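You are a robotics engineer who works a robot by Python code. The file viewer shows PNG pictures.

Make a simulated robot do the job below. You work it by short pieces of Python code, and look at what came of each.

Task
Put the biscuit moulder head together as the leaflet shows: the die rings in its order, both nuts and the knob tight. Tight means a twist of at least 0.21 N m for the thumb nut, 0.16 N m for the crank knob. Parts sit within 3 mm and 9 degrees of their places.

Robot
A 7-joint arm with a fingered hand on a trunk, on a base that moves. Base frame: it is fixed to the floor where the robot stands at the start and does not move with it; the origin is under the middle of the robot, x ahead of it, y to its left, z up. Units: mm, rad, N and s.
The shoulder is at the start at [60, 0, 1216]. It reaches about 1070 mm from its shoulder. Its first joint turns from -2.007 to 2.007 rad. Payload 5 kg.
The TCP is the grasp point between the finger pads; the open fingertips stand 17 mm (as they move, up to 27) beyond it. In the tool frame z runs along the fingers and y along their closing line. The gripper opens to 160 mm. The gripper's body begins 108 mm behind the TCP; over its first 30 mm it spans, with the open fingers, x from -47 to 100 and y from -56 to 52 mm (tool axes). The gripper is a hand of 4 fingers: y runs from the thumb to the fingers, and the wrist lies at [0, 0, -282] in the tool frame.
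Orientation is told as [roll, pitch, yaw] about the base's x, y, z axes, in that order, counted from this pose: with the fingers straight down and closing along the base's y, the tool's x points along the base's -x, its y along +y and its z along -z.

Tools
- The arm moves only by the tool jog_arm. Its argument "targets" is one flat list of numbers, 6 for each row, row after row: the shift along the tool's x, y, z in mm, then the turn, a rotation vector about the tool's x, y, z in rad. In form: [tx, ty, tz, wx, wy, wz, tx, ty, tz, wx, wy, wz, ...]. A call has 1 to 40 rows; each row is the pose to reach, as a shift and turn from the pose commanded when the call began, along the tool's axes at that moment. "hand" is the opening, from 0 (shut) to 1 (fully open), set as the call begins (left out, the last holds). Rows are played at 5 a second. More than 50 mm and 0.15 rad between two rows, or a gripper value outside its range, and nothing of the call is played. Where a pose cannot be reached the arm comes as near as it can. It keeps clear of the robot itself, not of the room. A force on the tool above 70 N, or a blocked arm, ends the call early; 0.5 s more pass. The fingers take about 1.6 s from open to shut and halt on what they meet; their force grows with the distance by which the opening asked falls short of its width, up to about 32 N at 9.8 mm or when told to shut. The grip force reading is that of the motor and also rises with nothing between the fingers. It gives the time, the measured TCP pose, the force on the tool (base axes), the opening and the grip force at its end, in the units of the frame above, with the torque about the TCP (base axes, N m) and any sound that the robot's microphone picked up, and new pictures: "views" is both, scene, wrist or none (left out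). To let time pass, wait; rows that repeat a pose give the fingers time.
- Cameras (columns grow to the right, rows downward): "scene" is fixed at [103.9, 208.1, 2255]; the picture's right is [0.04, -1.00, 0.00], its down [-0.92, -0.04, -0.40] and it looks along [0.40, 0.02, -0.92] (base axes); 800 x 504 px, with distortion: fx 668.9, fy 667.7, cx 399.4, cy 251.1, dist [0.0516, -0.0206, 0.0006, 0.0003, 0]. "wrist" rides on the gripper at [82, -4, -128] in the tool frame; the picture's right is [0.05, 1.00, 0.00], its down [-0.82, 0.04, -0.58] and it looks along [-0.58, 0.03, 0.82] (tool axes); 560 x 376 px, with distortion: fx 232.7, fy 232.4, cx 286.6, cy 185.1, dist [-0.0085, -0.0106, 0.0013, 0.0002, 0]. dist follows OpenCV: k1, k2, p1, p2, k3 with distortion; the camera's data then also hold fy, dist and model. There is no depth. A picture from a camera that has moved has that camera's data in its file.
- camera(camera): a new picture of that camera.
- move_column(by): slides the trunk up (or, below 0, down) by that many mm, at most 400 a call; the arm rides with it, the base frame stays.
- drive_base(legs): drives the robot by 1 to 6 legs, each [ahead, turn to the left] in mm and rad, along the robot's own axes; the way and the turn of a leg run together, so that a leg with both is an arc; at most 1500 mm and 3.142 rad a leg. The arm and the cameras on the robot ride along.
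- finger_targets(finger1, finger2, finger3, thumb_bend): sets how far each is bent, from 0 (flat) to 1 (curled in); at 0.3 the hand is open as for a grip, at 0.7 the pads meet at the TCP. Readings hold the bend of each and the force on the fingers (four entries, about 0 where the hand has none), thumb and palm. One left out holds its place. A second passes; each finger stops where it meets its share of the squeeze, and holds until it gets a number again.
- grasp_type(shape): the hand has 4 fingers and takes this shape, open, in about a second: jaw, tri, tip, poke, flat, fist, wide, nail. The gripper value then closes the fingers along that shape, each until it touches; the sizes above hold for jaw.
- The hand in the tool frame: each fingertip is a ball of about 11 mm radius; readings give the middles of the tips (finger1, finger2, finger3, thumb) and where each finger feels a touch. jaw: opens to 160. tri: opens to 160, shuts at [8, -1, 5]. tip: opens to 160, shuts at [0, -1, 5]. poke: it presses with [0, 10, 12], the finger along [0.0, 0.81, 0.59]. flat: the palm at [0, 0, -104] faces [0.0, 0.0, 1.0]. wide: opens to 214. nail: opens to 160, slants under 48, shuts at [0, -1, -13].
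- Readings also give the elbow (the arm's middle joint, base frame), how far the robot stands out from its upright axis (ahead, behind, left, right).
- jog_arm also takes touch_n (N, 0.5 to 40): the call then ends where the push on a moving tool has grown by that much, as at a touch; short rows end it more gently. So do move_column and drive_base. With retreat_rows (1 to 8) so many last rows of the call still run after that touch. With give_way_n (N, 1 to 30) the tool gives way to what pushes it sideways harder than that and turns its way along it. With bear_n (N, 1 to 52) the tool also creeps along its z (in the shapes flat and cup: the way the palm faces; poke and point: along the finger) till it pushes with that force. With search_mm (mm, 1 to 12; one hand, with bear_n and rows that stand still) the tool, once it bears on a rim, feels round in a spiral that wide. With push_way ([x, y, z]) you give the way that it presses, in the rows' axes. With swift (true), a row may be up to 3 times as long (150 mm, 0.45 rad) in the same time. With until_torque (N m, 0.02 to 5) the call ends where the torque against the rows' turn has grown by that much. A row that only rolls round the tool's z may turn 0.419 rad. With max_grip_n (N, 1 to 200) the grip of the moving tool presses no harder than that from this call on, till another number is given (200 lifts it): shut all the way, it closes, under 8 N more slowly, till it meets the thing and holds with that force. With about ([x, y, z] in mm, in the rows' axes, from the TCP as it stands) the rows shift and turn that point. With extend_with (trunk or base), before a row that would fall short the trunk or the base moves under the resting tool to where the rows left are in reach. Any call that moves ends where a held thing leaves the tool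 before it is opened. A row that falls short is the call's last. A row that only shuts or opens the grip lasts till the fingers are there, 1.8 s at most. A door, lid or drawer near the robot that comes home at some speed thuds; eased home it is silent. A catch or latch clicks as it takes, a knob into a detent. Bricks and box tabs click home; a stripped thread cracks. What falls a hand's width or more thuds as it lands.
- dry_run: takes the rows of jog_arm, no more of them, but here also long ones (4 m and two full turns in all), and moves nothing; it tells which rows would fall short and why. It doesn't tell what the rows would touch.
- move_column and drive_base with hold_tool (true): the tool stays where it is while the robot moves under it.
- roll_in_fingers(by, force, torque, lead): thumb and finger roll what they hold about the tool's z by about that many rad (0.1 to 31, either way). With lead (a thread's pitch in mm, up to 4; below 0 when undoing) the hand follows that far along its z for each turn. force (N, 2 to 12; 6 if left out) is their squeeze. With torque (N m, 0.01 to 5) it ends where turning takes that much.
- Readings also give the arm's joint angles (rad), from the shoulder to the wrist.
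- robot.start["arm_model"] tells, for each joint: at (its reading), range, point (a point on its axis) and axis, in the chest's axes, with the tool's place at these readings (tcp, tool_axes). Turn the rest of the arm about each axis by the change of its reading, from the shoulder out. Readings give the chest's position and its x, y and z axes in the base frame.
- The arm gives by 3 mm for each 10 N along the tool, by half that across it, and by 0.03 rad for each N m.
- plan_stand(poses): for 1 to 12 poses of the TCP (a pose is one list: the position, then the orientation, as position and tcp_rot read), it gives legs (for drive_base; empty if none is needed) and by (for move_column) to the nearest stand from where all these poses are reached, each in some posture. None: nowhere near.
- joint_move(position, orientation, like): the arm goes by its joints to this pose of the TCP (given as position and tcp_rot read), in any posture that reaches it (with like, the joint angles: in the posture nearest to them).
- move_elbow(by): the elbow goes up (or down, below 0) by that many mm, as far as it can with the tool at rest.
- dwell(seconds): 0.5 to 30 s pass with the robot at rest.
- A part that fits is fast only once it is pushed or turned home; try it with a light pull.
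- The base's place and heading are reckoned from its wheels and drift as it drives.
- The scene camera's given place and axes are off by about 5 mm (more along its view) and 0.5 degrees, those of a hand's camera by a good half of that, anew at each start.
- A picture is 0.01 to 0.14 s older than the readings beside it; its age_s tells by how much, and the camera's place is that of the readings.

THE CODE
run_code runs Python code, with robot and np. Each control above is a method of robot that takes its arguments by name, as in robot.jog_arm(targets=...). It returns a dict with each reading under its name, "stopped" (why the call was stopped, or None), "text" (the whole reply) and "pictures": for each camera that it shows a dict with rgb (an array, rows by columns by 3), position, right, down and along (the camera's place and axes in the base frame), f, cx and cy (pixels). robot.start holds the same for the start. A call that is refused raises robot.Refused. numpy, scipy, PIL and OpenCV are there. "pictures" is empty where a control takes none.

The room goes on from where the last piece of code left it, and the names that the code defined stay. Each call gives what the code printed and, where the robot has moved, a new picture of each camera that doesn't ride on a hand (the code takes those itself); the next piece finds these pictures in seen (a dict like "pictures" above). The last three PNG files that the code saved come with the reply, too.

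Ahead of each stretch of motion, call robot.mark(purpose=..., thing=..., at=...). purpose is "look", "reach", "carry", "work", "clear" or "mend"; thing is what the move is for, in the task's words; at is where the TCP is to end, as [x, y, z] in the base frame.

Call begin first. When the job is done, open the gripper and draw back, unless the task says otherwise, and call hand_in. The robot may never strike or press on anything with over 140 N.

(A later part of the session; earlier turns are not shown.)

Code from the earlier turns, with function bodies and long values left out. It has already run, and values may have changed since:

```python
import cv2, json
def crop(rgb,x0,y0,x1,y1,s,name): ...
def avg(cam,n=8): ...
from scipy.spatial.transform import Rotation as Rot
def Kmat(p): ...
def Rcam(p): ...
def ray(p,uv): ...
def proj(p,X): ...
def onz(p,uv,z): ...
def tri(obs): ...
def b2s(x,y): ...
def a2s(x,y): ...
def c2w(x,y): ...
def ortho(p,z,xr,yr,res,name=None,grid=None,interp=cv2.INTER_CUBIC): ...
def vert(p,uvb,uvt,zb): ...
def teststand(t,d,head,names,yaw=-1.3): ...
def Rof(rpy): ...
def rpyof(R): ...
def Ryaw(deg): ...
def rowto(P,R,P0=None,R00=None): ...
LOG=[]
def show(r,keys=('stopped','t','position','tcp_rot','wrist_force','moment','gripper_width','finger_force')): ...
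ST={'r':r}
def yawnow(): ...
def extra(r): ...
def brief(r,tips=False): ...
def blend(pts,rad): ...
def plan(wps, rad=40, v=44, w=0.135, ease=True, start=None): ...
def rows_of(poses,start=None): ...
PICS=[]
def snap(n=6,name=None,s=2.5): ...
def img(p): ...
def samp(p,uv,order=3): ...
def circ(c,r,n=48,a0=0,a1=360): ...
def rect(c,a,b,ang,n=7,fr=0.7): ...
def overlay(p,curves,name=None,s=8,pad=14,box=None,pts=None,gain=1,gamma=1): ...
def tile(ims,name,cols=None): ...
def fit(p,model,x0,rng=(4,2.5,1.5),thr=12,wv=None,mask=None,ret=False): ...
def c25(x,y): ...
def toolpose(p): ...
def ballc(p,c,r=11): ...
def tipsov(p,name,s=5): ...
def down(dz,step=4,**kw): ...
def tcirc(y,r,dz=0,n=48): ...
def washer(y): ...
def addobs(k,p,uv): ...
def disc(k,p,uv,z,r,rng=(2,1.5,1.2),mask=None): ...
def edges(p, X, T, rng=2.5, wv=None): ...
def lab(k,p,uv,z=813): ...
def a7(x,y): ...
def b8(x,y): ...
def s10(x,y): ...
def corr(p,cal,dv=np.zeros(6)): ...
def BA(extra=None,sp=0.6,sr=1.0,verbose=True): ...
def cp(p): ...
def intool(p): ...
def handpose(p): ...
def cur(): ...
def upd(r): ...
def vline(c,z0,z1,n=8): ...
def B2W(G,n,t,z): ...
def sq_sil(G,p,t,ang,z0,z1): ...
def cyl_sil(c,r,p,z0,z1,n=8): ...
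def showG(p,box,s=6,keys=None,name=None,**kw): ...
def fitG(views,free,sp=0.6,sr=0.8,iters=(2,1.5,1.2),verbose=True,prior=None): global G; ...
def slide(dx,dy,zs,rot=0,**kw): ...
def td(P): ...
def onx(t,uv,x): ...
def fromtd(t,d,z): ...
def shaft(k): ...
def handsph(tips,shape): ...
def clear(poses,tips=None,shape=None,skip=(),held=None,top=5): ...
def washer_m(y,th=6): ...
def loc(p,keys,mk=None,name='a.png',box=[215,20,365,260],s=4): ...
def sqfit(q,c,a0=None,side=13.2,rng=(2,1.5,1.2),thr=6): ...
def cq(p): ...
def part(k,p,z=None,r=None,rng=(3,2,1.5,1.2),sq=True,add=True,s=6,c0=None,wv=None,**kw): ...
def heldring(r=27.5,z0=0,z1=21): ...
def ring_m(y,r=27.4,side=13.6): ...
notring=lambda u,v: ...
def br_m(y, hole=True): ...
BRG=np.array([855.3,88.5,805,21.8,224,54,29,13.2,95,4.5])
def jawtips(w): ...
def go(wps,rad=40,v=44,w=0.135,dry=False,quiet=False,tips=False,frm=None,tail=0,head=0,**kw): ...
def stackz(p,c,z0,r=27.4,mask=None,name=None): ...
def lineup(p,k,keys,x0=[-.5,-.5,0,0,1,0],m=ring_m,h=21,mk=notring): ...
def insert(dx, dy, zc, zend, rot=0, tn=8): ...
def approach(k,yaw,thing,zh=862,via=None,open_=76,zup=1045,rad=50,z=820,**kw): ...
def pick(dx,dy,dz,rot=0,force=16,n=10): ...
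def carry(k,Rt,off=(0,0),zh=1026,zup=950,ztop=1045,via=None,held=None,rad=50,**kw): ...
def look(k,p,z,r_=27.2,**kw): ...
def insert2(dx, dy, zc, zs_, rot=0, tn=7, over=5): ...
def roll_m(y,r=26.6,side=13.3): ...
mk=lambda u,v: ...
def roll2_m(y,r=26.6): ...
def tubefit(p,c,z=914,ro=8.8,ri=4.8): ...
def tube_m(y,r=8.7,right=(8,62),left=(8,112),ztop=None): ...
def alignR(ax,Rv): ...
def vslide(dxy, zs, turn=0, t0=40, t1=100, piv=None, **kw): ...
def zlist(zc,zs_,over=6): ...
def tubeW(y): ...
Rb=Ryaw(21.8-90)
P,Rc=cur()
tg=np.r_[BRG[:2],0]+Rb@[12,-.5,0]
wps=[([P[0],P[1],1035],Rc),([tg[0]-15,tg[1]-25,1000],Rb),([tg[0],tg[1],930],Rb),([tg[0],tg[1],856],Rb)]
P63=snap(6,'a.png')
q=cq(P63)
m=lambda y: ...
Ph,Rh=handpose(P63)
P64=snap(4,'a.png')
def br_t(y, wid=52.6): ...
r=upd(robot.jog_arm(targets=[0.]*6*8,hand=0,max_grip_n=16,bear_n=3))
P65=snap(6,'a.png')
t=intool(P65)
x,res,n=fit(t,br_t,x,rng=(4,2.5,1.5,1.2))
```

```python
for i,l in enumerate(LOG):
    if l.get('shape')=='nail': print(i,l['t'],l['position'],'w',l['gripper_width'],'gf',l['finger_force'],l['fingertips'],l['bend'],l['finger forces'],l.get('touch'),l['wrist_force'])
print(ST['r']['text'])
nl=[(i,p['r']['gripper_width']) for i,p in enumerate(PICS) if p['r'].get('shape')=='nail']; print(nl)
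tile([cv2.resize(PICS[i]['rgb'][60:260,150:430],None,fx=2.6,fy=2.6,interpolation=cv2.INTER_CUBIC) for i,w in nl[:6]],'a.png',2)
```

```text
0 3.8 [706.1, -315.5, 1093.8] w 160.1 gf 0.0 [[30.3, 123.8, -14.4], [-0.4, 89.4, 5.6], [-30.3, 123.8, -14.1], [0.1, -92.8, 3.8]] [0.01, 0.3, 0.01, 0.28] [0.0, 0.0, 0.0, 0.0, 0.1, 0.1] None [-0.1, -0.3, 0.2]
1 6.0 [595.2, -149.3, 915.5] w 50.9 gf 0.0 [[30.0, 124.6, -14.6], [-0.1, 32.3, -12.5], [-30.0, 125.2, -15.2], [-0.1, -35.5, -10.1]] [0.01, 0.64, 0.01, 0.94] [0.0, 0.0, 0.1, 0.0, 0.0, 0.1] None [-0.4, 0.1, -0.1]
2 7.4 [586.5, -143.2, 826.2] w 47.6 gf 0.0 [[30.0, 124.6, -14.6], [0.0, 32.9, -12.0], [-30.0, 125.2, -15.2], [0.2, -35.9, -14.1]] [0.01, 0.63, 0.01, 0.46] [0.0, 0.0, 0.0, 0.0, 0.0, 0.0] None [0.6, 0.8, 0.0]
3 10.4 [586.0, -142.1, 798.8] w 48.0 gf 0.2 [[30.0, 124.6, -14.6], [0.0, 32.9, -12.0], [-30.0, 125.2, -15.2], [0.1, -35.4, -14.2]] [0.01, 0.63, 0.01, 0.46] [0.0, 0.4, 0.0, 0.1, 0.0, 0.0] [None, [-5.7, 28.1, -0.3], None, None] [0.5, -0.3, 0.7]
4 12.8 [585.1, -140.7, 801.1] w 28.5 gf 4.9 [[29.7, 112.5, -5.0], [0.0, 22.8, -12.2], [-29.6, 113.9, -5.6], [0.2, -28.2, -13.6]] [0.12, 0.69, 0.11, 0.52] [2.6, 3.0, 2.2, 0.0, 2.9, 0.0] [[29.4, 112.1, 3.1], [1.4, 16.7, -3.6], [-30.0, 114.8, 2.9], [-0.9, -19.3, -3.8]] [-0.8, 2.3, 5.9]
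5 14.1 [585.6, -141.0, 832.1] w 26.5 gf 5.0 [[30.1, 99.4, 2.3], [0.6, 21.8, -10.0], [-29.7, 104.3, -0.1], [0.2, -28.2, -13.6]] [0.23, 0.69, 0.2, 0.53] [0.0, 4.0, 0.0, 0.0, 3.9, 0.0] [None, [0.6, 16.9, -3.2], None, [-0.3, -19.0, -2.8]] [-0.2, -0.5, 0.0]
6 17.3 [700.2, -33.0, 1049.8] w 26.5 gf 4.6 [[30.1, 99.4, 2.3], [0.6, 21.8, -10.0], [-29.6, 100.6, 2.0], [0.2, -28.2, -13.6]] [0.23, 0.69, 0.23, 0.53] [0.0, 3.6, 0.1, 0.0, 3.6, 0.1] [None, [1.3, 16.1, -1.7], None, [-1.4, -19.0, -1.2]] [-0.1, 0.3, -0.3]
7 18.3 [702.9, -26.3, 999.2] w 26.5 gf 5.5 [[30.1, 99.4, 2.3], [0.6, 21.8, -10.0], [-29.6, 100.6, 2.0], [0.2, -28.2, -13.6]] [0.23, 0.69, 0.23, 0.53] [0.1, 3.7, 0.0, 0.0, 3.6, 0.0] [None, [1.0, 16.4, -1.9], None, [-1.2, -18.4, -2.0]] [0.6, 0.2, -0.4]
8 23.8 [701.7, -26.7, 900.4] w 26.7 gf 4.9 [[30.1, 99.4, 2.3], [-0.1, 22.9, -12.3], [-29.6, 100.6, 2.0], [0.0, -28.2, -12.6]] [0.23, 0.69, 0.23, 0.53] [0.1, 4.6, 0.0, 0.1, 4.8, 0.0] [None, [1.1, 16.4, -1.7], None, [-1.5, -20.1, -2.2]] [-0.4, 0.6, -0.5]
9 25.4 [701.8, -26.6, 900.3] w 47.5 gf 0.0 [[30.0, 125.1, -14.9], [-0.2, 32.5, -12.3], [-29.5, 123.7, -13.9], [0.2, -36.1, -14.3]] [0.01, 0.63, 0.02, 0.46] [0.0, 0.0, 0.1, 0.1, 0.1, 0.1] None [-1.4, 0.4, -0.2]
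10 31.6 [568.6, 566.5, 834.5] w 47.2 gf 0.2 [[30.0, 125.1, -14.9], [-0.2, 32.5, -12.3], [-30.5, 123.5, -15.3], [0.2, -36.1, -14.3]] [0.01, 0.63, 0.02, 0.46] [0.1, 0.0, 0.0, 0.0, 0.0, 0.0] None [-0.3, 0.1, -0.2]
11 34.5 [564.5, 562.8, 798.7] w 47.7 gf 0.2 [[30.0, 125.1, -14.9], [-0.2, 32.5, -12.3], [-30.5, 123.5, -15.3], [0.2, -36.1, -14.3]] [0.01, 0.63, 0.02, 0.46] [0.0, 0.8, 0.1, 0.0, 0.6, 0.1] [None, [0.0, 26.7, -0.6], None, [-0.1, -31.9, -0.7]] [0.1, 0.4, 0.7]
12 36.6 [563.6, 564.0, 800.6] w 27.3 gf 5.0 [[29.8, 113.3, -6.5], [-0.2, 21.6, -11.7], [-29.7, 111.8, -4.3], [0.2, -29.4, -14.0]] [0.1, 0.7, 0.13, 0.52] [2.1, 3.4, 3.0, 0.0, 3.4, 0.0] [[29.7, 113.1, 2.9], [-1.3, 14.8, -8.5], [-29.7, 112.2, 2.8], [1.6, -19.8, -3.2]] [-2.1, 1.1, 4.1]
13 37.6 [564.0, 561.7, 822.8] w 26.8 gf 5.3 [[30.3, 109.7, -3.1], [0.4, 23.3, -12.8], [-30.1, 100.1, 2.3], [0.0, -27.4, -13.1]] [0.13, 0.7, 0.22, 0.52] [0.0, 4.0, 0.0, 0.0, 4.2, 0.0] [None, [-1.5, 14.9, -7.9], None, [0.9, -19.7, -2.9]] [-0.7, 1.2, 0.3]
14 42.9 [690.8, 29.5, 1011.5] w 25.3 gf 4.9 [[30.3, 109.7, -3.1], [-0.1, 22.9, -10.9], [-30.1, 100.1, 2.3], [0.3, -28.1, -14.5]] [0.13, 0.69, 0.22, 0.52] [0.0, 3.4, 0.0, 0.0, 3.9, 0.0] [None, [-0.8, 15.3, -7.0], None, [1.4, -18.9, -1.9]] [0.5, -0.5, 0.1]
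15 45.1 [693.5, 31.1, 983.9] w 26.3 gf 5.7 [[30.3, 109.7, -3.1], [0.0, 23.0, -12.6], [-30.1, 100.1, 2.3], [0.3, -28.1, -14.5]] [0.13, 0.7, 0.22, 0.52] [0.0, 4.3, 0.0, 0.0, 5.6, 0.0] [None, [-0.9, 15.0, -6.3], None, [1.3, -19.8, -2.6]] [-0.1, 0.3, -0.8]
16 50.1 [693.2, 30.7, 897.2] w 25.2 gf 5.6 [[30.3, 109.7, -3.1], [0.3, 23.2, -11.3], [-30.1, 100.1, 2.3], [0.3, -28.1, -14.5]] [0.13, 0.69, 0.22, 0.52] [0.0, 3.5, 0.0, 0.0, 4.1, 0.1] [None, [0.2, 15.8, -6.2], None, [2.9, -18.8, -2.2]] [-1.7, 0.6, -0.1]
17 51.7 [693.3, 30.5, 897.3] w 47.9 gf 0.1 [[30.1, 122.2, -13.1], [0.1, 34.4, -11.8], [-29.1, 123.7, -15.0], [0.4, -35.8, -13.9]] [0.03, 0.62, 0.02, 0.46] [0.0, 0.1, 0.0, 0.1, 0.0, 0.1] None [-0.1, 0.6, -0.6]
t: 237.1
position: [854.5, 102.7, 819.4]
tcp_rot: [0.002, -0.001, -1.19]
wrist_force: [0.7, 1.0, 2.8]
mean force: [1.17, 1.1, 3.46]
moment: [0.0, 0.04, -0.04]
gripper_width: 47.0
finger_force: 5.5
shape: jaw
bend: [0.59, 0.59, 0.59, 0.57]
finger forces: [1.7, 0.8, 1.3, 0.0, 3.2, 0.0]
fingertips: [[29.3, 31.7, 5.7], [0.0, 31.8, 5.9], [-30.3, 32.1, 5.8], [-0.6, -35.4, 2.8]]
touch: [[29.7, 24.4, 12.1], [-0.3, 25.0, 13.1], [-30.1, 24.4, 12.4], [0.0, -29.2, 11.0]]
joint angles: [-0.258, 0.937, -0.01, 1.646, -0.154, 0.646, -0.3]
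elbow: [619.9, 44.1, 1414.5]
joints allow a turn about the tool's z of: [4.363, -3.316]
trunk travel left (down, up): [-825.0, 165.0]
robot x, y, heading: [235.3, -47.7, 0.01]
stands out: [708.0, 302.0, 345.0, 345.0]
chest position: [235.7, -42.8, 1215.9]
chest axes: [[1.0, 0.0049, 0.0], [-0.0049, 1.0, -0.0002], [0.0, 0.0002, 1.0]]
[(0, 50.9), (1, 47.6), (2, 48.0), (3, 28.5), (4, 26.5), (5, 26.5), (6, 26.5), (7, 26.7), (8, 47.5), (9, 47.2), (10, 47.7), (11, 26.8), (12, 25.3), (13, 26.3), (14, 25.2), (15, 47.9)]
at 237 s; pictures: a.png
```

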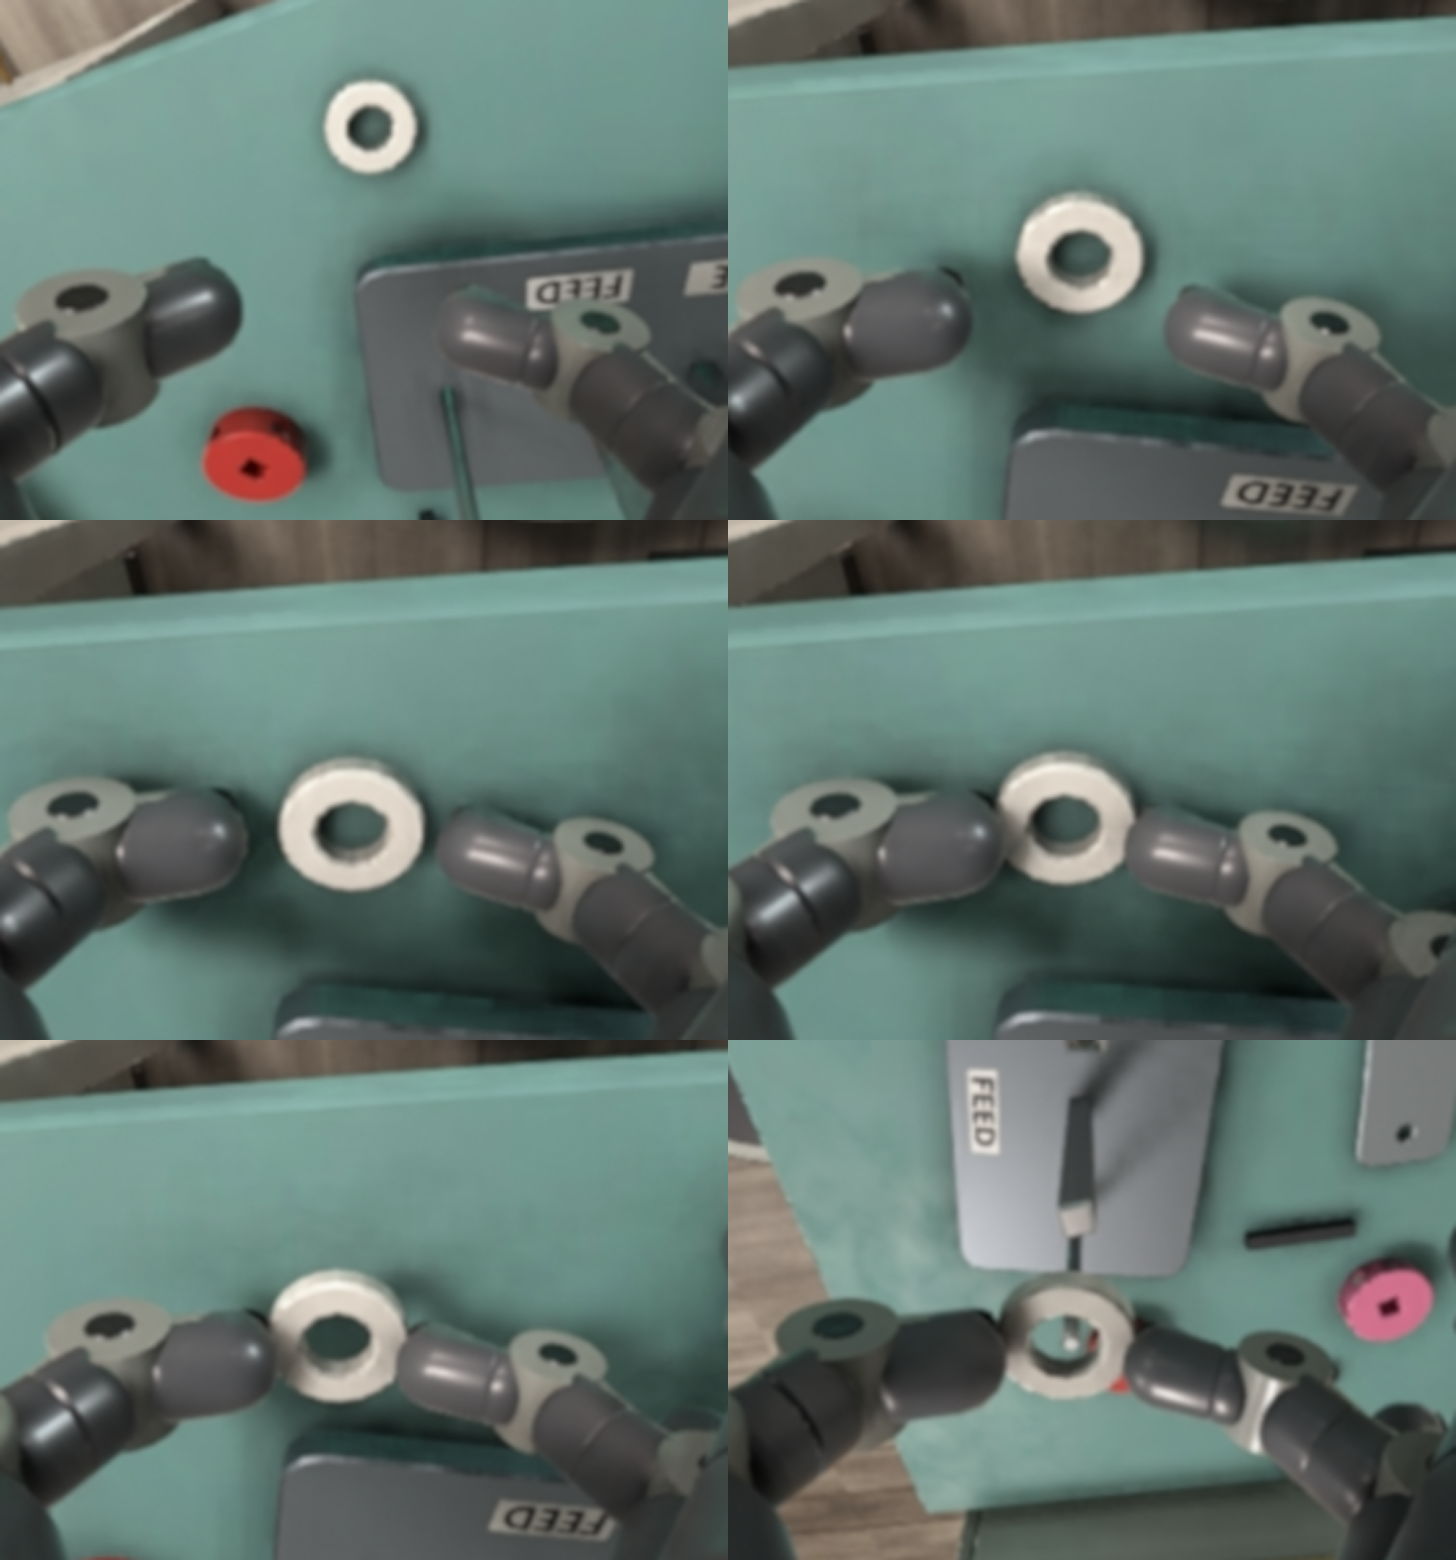

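```python
P,Rc=cur(); tg=P+Rc@[-13,-.5,0]
robot.mark(purpose='mend',thing='bridge plate',at=[float(tg[0]),float(tg[1]),800.])
rows=[0,0,-1,0,0,0, 0,0,-8,0,0,0, -3,0,-19,0,0,0, -10,-.3,-27,0,0,0, -13,-.5,-29,0,0,0]
r=upd(robot.jog_arm(targets=[float(v) for v in rows],hand=60/160)); brief(r,True)
r=upd(robot.grasp_type(shape='nail')); brief(r,True)
r=slide(0,0,[0,0,0,2,6,11,15,17],hand=54/160); brief(r,True)
P66=snap(6,'a.png'); cq(P66); t=intool(P66)
x,res,n=fit(t,br_t,[0,-1.3,26,0,0,0],rng=(5,3,2,1.5,1.2)); print('bridge in tool',x,res,n)
overlay(t,[br_t(x)[0]],'b.png',4,box=[170,0,400,300]);
```

```text
t 238.5 P [857.5, 89.2, 846.9] rpy [  0.   -0.1 -68.3] F [-0.2, -0.2, 0.4] M [0.0, 0.0, -0.02] w 59.3 gf 0.0 q [-0.23  0.88 -0.01  1.66 -0.17  0.7  -0.34] chestz 1215.9 ["joints allow a turn about the tool's z of: [4.363, -3.142]"]
   tips [[30.3, 40.9, 6.1], [-0.5, 39.9, 5.9], [-30.5, 40.5, 6.7], [0.0, -42.0, 4.3]] ff [0.0, 0.0, 0.0, 0.0, 0.0, 0.0] bend [0.55, 0.55, 0.55, 0.55]
t 239.4 P [857.8, 89.3, 846.7] rpy [  0.   -0.1 -68.3] F [0.0, -0.2, -0.6] M [-0.04, 0.01, 0.0] w 159.8 gf 0.0 q [-0.24  0.88 -0.01  1.66 -0.17  0.7  -0.33] chestz 1215.9 []
   tips [[30.6, 117.1, -7.8], [-0.3, 89.7, 5.9], [-29.9, 120.3, -11.2], [0.4, -90.8, 5.2]] ff [0.1, 0.0, 0.0, 0.0, 0.0, 0.1] bend [0.08, 0.3, 0.06, 0.31]
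t 243.3 P [858.2, 90.9, 829.5] rpy [  0.   -0.1 -68.2] F [0.1, -0.2, -0.2] M [-0.01, 0.01, -0.01] w 54.0 gf 0.0 q [-0.23  0.92 -0.01  1.65 -0.16  0.66 -0.32] chestz 1215.9 ["joints allow a turn about the tool's z of: [4.363, -3.142]"]
   tips [[30.3, 124.9, -14.9], [-0.5, 38.8, -7.7], [-30.8, 123.6, -14.8], [-0.2, -38.8, -8.7]] ff [0.1, 0.1, 0.0, 0.0, 0.1, 0.0] bend [0.01, 0.59, 0.02, 0.43]
bridge in tool [ 0.04 -0.61 24.95 -1.04  0.51  0.3 ] 0.38834154133588666 111
at 243 s; pictures: scene, a.png, b.png
```

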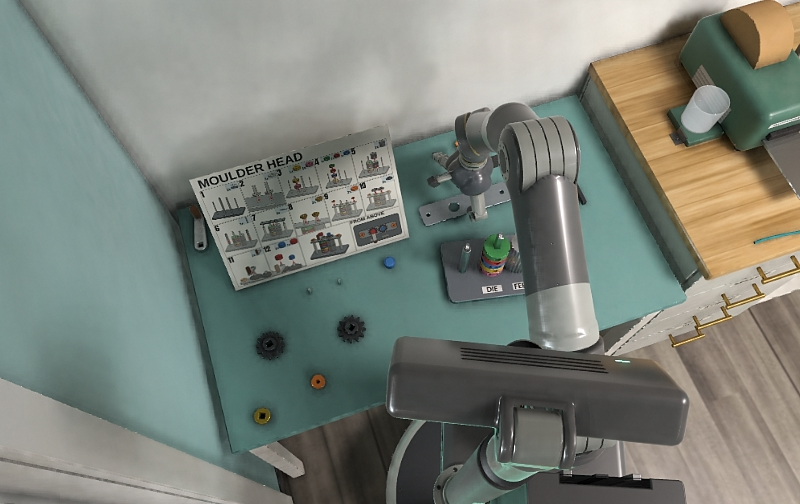

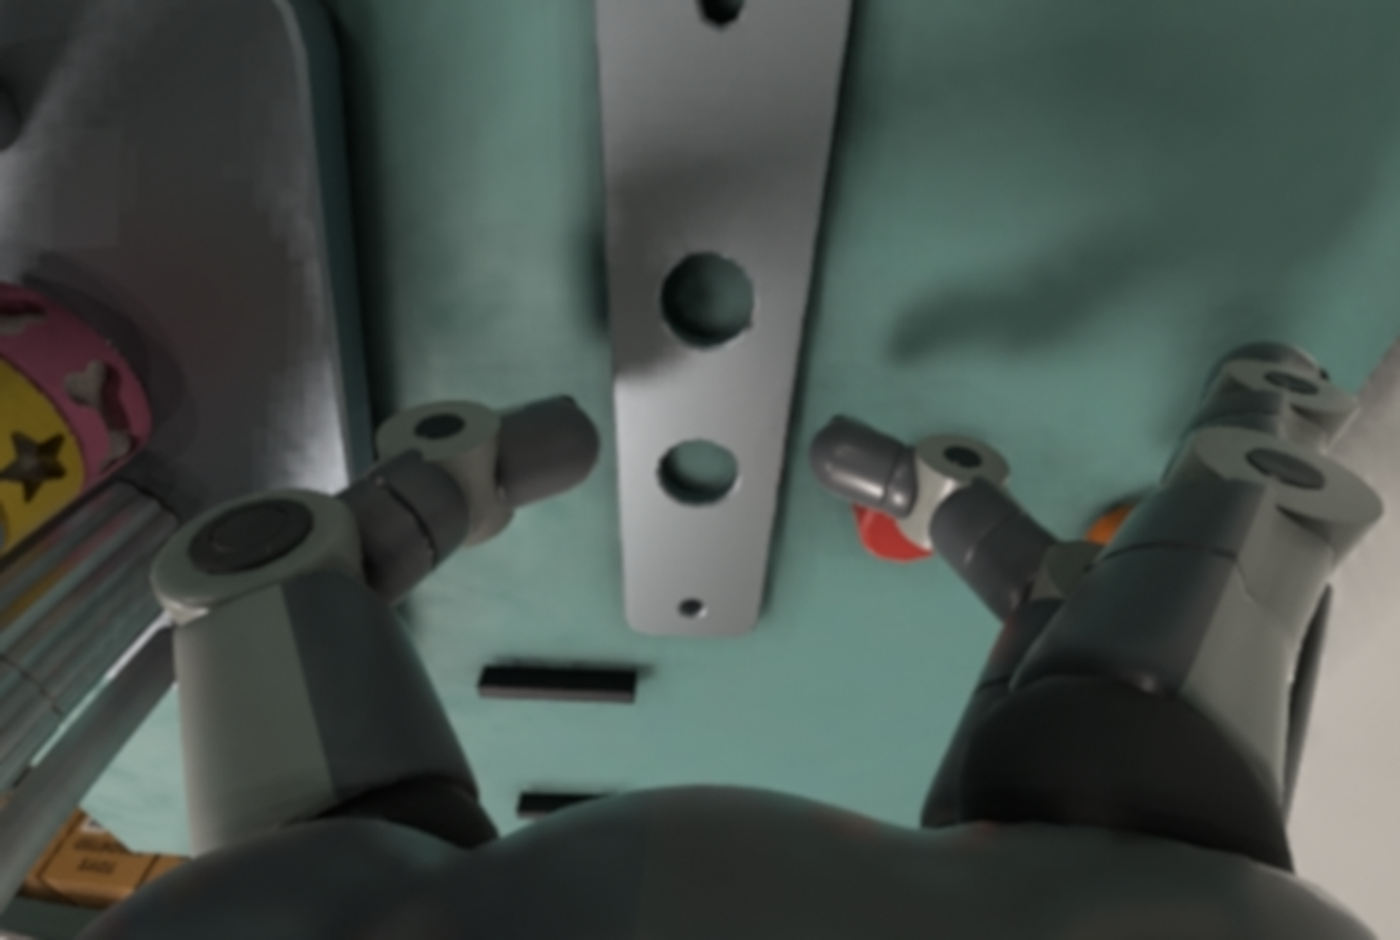

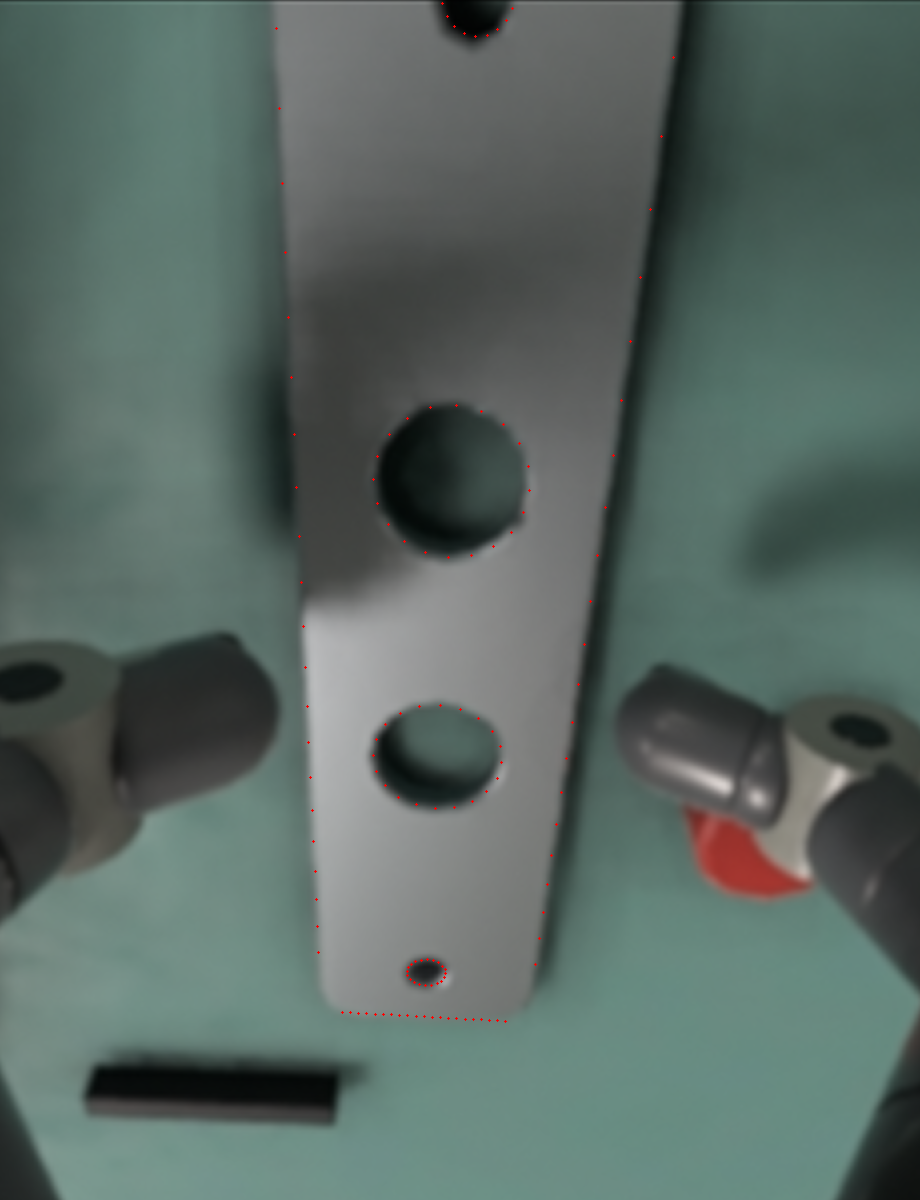

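```python
r=slide(0,-.5,[5,10,14,17,19.5,21.5,23,24.5,26,27.5,29,30.5],touch_n=2.5); brief(r,True)
if r['position'][2]<807:
    r=upd(robot.jog_arm(targets=[0.]*6*6,hand=0,max_grip_n=12,bear_n=3)); brief(r,True)
P67=snap(6,'a.png'); cq(P67); t=intool(P67)
x,res,n=fit(t,br_t,[0,-1,r['position'][2]-805,0,0,0],rng=(5,3,2,1.5,1.2)); print('bridge in tool',x,res,n); XB=x
```

```text
t 245.7 P [857.3, 91.4, 806.5] rpy [  0.   -0.1 -68.2] F [0.7, -0.1, 0.0] M [0.0, 0.03, -0.03] w 54.0 gf 0.0 q [-0.23  0.97 -0.01  1.63 -0.15  0.63 -0.31] chestz 1215.9 ['touch: [-, -, -, [4.3, -35.4, 4.3]]', "joints allow a turn about the tool's z of: [4.363, -3.316]", "stopped in row 9: the force on the tool changed by as much as was asked; the commanded pose now lies on the row's line, as far along as the tool got"]
   tips [[30.3, 124.9, -14.9], [-0.5, 38.8, -7.7], [-30.8, 123.6, -14.8], [0.5, -40.2, -8.4]] ff [0.0, 0.0, 0.0, 0.0, 0.3, 0.0] bend [0.01, 0.59, 0.02, 0.42]
t 248.5 P [858.7, 90.7, 805.6] rpy [  1.3  -0.2 -68.2] F [2.4, 1.6, 4.1] M [0.17, -0.58, 0.0] w 44.8 gf 12.2 q [-0.23  0.96 -0.    1.65 -0.14  0.59 -0.31] chestz 1215.9 ['mean force: [2.5, 1.0, 3.2]', 'touch: [[30.0, 106.5, 8.6], [0.5, 24.7, -0.9], [-29.6, 104.4, 7.3], [-1.0, -29.1, 0.3]]', "joints allow a turn about the tool's z of: [4.363, -3.316]"]
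   tips [[29.8, 106.1, -0.7], [0.0, 30.6, -10.4], [-30.4, 104.9, 0.7], [0.6, -36.5, -12.2]] ff [2.8, 9.0, 3.1, 0.1, 9.2, 0.0] bend [0.17, 0.64, 0.18, 0.47]
bridge in tool [-0.31 -1.22 -0.26 -1.43  0.85  0.38] 0.2698249392959886 92
at 249 s; pictures: scene, a.png
```

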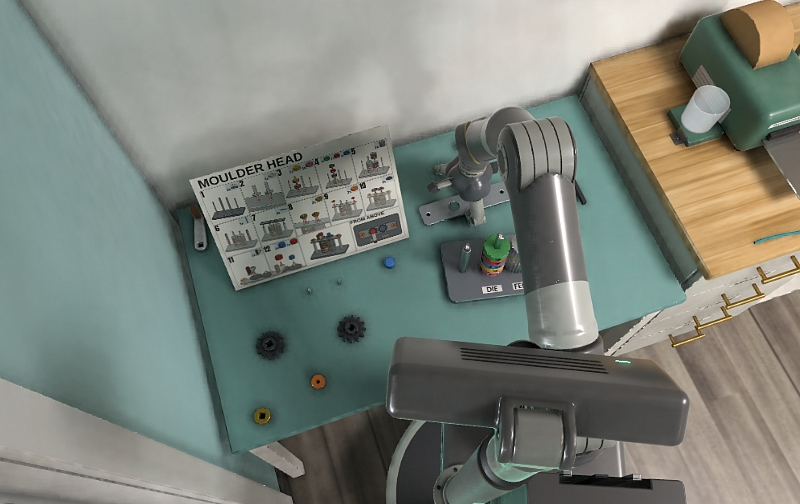

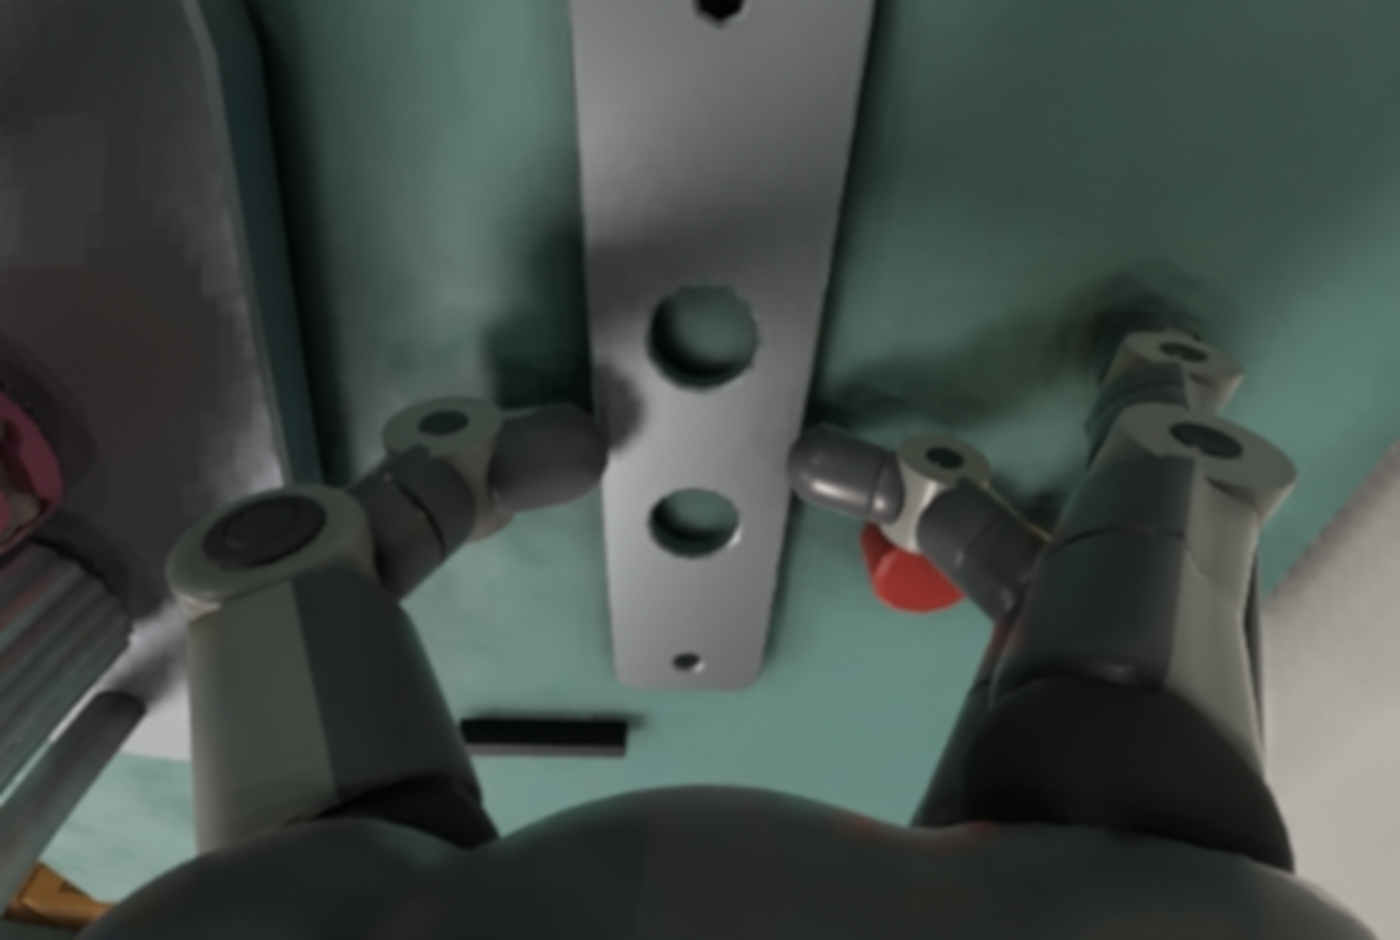

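```python
r=slide(0,0,[0,0],hand=47.5/160); brief(r,True)
r=slide(0,0,[1.5,3,4.2,5.4,6.6,7.8],touch_n=2.5); brief(r,True)
```

```text
t 249.8 P [858.4, 90.6, 806.1] rpy [  1.7  -0.1 -68.1] F [-0.2, -0.3, 1.4] M [0.09, -0.21, 0.0] w 45.7 gf 0.0 q [-0.23  0.95 -0.    1.66 -0.14  0.58 -0.3 ] chestz 1215.9 ['mean force: [0.25, 0.32, 1.82]', 'touch: [[30.1, 106.1, 9.1], -, [-30.0, 105.2, 10.2], -]', "joints allow a turn about the tool's z of: [4.363, -3.316]"]
   tips [[29.4, 105.7, 0.2], [0.8, 32.3, -11.4], [-30.4, 104.9, 0.7], [-0.3, -35.6, -12.2]] ff [1.0, 0.0, 1.1, 0.0, 0.0, 0.0] bend [0.16, 0.63, 0.18, 0.47]
t 250.8 P [857.7, 89.9, 806.4] rpy [  1.4  -0.1 -68.3] F [-0.3, -0.6, 3.7] M [0.06, -0.27, -0.08] w 45.7 gf 0.1 q [-0.22  0.95  0.    1.66 -0.14  0.58 -0.3 ] chestz 1215.9 ['touch: [-, -, [-30.1, 102.8, 9.6], -]', "joints allow a turn about the tool's z of: [4.363, -3.316]", "stopped in row 2: the force on the tool changed by as much as was asked; the commanded pose now lies on the row's line, as far along as the tool got"]
   tips [[29.3, 104.1, -1.2], [0.8, 32.3, -11.4], [-29.9, 102.2, 1.5], [-0.3, -35.6, -12.2]] ff [0.1, 0.1, 2.5, 0.0, 0.1, 0.0] bend [0.19, 0.63, 0.2, 0.47]
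at 251 s; pictures: scene
```

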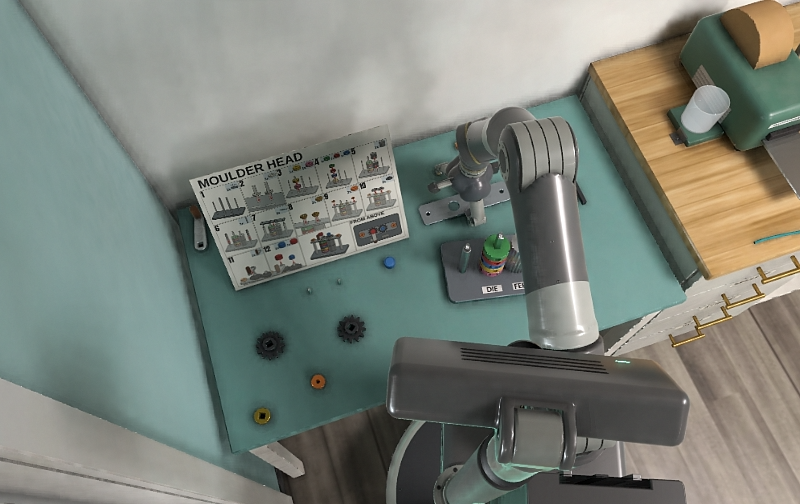

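```python
r=slide(0,0,[0,0,0,0],hand=51/160); brief(r,True)
```

```text
t 252.3 P [858.8, 89.9, 808.7] rpy [  1.    0.2 -68.4] F [1.6, 0.6, 5.6] M [0.23, -0.47, -0.01] w 47.5 gf 0.0 q [-0.22  0.96  0.    1.65 -0.14  0.61 -0.31] chestz 1215.9 ['mean force: [0.08, -0.07, 4.35]', 'touch: [[30.3, 101.8, 11.8], -, [-30.3, 101.7, 10.3], -]', "joints allow a turn about the tool's z of: [4.363, -3.316]"]
   tips [[30.8, 102.4, 1.9], [0.4, 33.6, -10.9], [-29.8, 102.2, 1.1], [-0.1, -36.8, -10.4]] ff [3.2, 0.0, 1.6, 0.0, 0.0, 0.0] bend [0.18, 0.62, 0.21, 0.47]
at 252 s; pictures: scene
```

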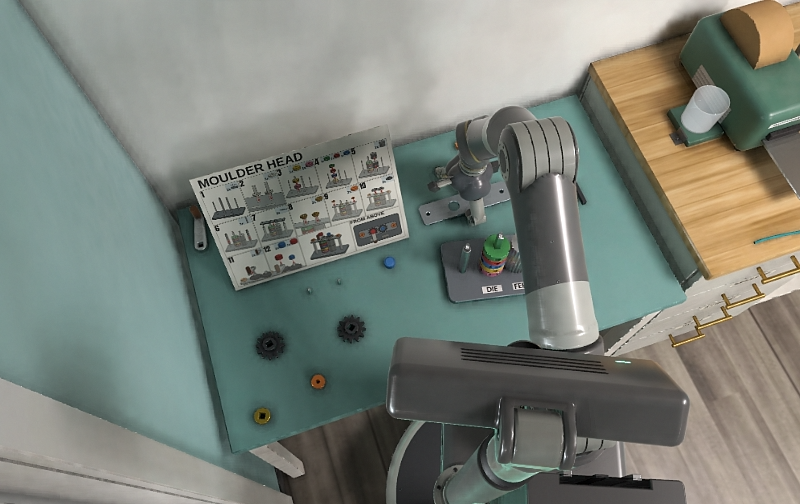

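```python
r=upd(robot.finger_targets(finger1=0.0,finger3=0.0)); brief(r,True)
P68=snap(6,'a.png'); cq(P68); t=intool(P68)
x,res,n=fit(t,br_t,[0,-1,r['position'][2]-805,0,0,0],rng=(5,3,2,1.5,1.2)); print('bridge in tool',x,res,n); XB=x
```

```text
t 253.6 P [858.1, 90.2, 806.4] rpy [  0.1   0.1 -68.2] F [0.2, 0.6, 0.0] M [-0.04, 0.0, 0.02] w 140.0 gf 0.1 q [-0.23  0.96 -0.    1.64 -0.15  0.63 -0.32] chestz 1215.9 ['mean force: [0.04, 0.17, 1.56]', 'touch: [-, [-6.1, 29.5, 0.0], -, -]']
   tips [[30.1, 114.4, -6.0], [0.4, 33.6, -10.9], [-29.9, 126.0, -15.8], [-0.1, -36.8, -10.4]] ff [0.0, 0.4, 0.0, 0.0, 0.0, 0.1] bend [0.09, 0.62, 0.0, 0.47]
bridge in tool [-0.45  2.09  1.5  -2.28  0.45  0.19] 0.32003514370057967 94
at 254 s; pictures: scene, a.png
```

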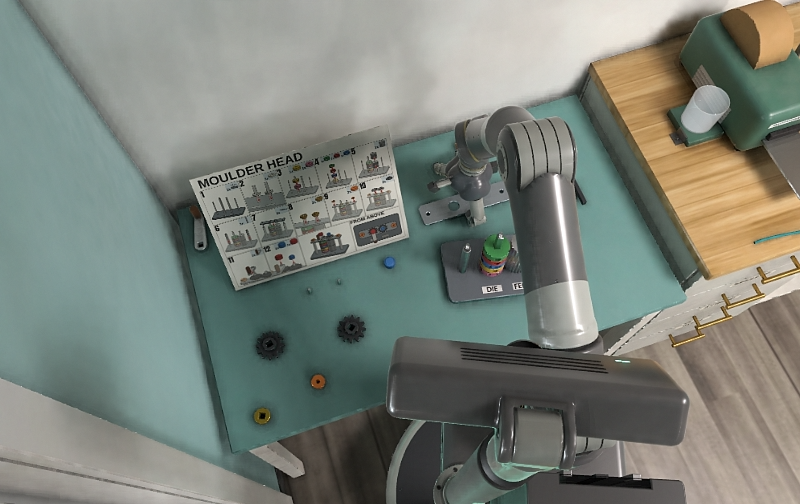

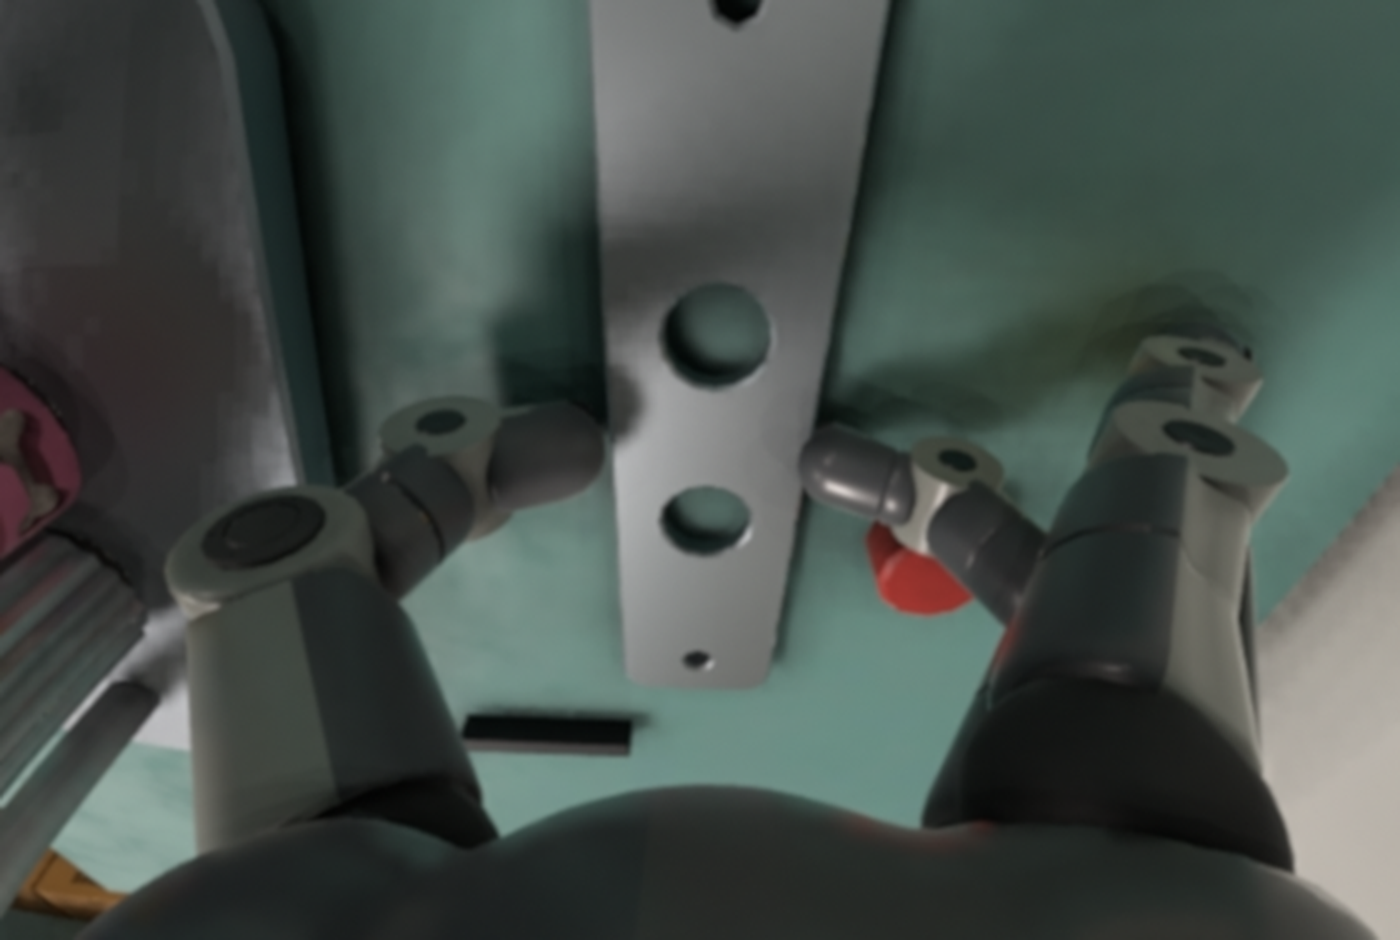

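```python
rows=[0,2,-.5,0,0,0, 0,2.8,.5,0,0,0]
for z in (1.8,3,4.2,5.4,6.6,7.8): rows+=[0,2.8,z,0,0,0]
r=upd(robot.jog_arm(targets=[float(v) for v in rows],touch_n=3)); brief(r,True)
P69=snap(6,'a.png'); cq(P69); t=intool(P69)
x,res,n=fit(t,br_t,[0,-1,r['position'][2]-805,0,0,0],rng=(5,3,2,1.5,1.2)); print('bridge in tool',x,res,n); XB=x
```

```text
t 255.7 P [859.6, 89.1, 801.7] rpy [  0.2   0.1 -68.4] F [-0.6, -0.4, 0.7] M [0.0, 0.03, 0.0] w 150.7 gf 0.7 q [-0.23  0.98 -0.    1.62 -0.15  0.63 -0.32] chestz 1215.9 ['touch: [-, [-0.7, 26.4, -4.4], -, [-0.9, -27.3, -4.7]]', "joints allow a turn about the tool's z of: [4.363, -3.316]", "stopped in row 8: the force on the tool changed by as much as was asked; the commanded pose now lies on the row's line, as far along as the tool got"]
   tips [[30.8, 124.6, -14.8], [0.4, 33.6, -10.9], [-30.1, 124.4, -16.4], [-0.1, -37.8, -10.5]] ff [0.1, 0.3, 0.0, 0.0, 1.2, 0.1] bend [0.0, 0.62, 0.01, 0.46]
bridge in tool [ 0.07 -0.28 -3.37 -1.47  0.61  0.21] 0.3937743554553721 102
at 256 s; pictures: scene, a.png
```

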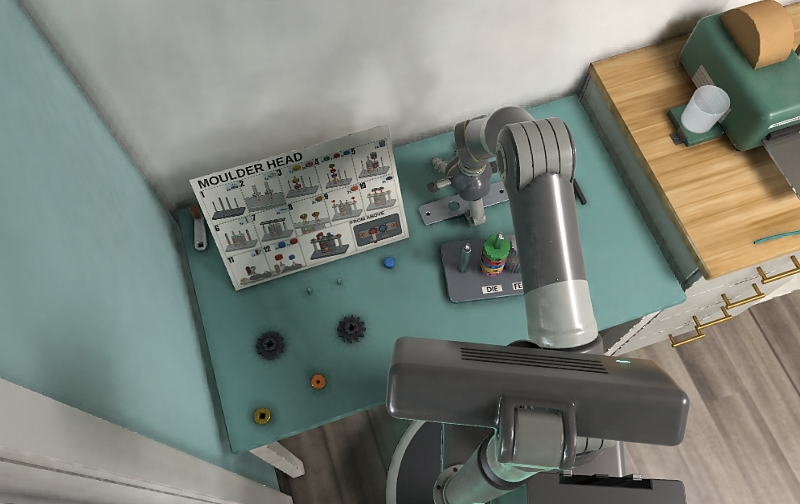

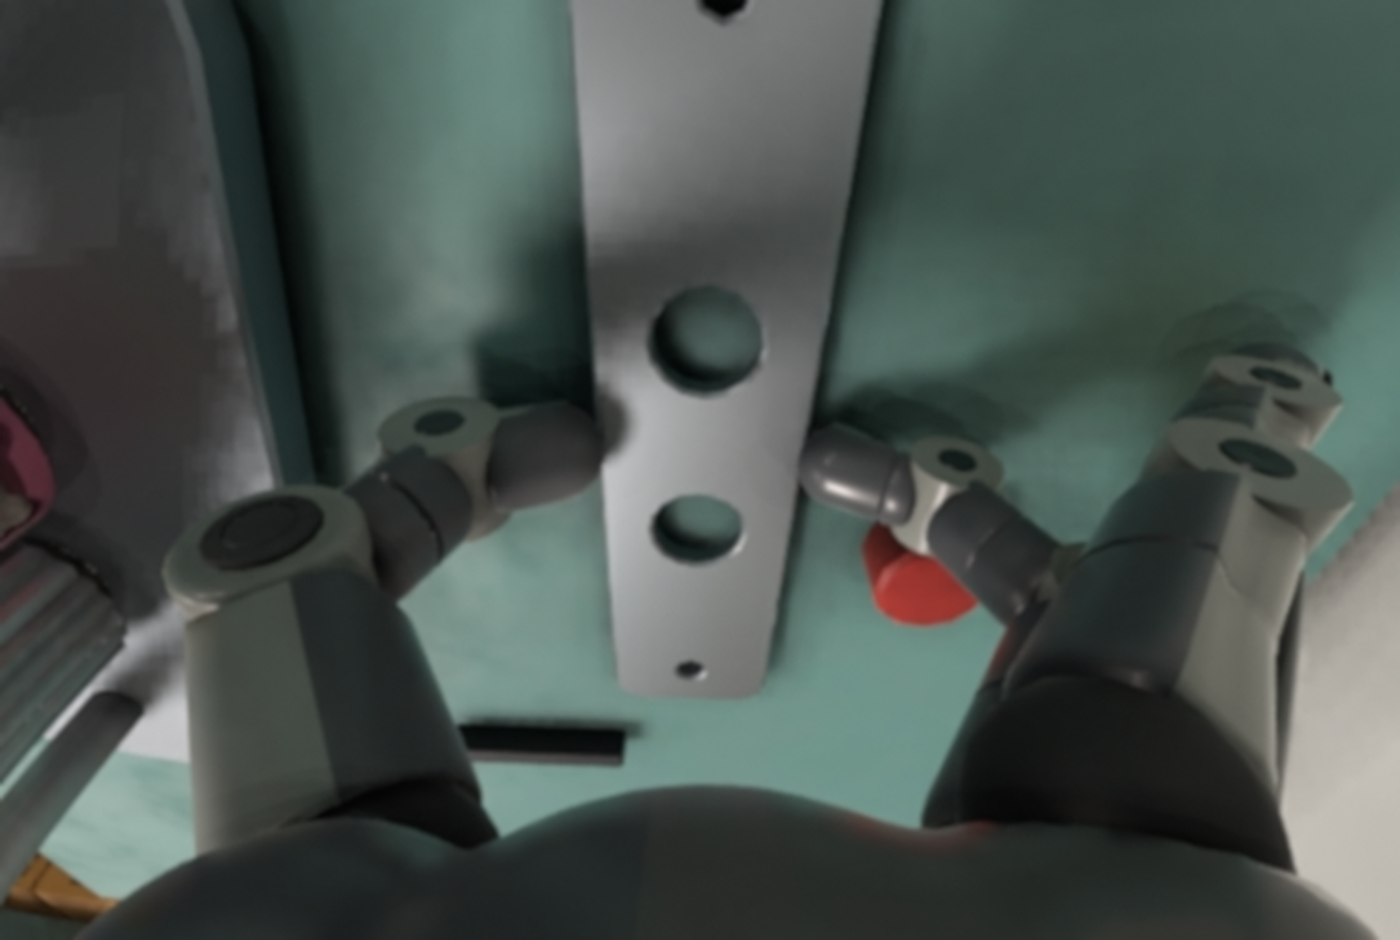

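```python
r=slide(0,0,[0,0,0,0],hand=38/160,max_grip_n=12); brief(r,True)
P70=snap(6,'a.png'); cq(P70); t=intool(P70)
x,res,n=fit(t,br_t,XB,rng=(4,3,2,1.5,1.2)); print('bridge in tool',x,res,n); XB=x
```

```text
t 256.9 P [860.2, 89.2, 801.4] rpy [  0.2   0.2 -68.2] F [-0.1, 0.4, 2.6] M [0.04, -0.17, 0.02] w 46.7 gf 5.5 q [-0.23  0.97 -0.    1.62 -0.15  0.62 -0.31] chestz 1215.9 ['mean force: [0.31, -0.01, 2.06]', 'touch: [[30.0, 115.4, 2.9], [-0.6, 26.1, -4.1], [-29.9, 113.8, 3.5], [0.7, -27.6, -2.5]]', "joints allow a turn about the tool's z of: [4.363, -3.316]"]
   tips [[30.0, 114.9, -7.0], [0.3, 31.7, -11.7], [-30.5, 114.4, -6.1], [-0.1, -36.4, -14.3]] ff [0.4, 3.6, 0.9, 0.0, 4.1, 0.0] bend [0.11, 0.64, 0.11, 0.46]
bridge in tool [-0.06 -0.4  -2.89 -0.98  0.67  0.23] 0.337793835256437 97
at 257 s; pictures: scene, a.png
```

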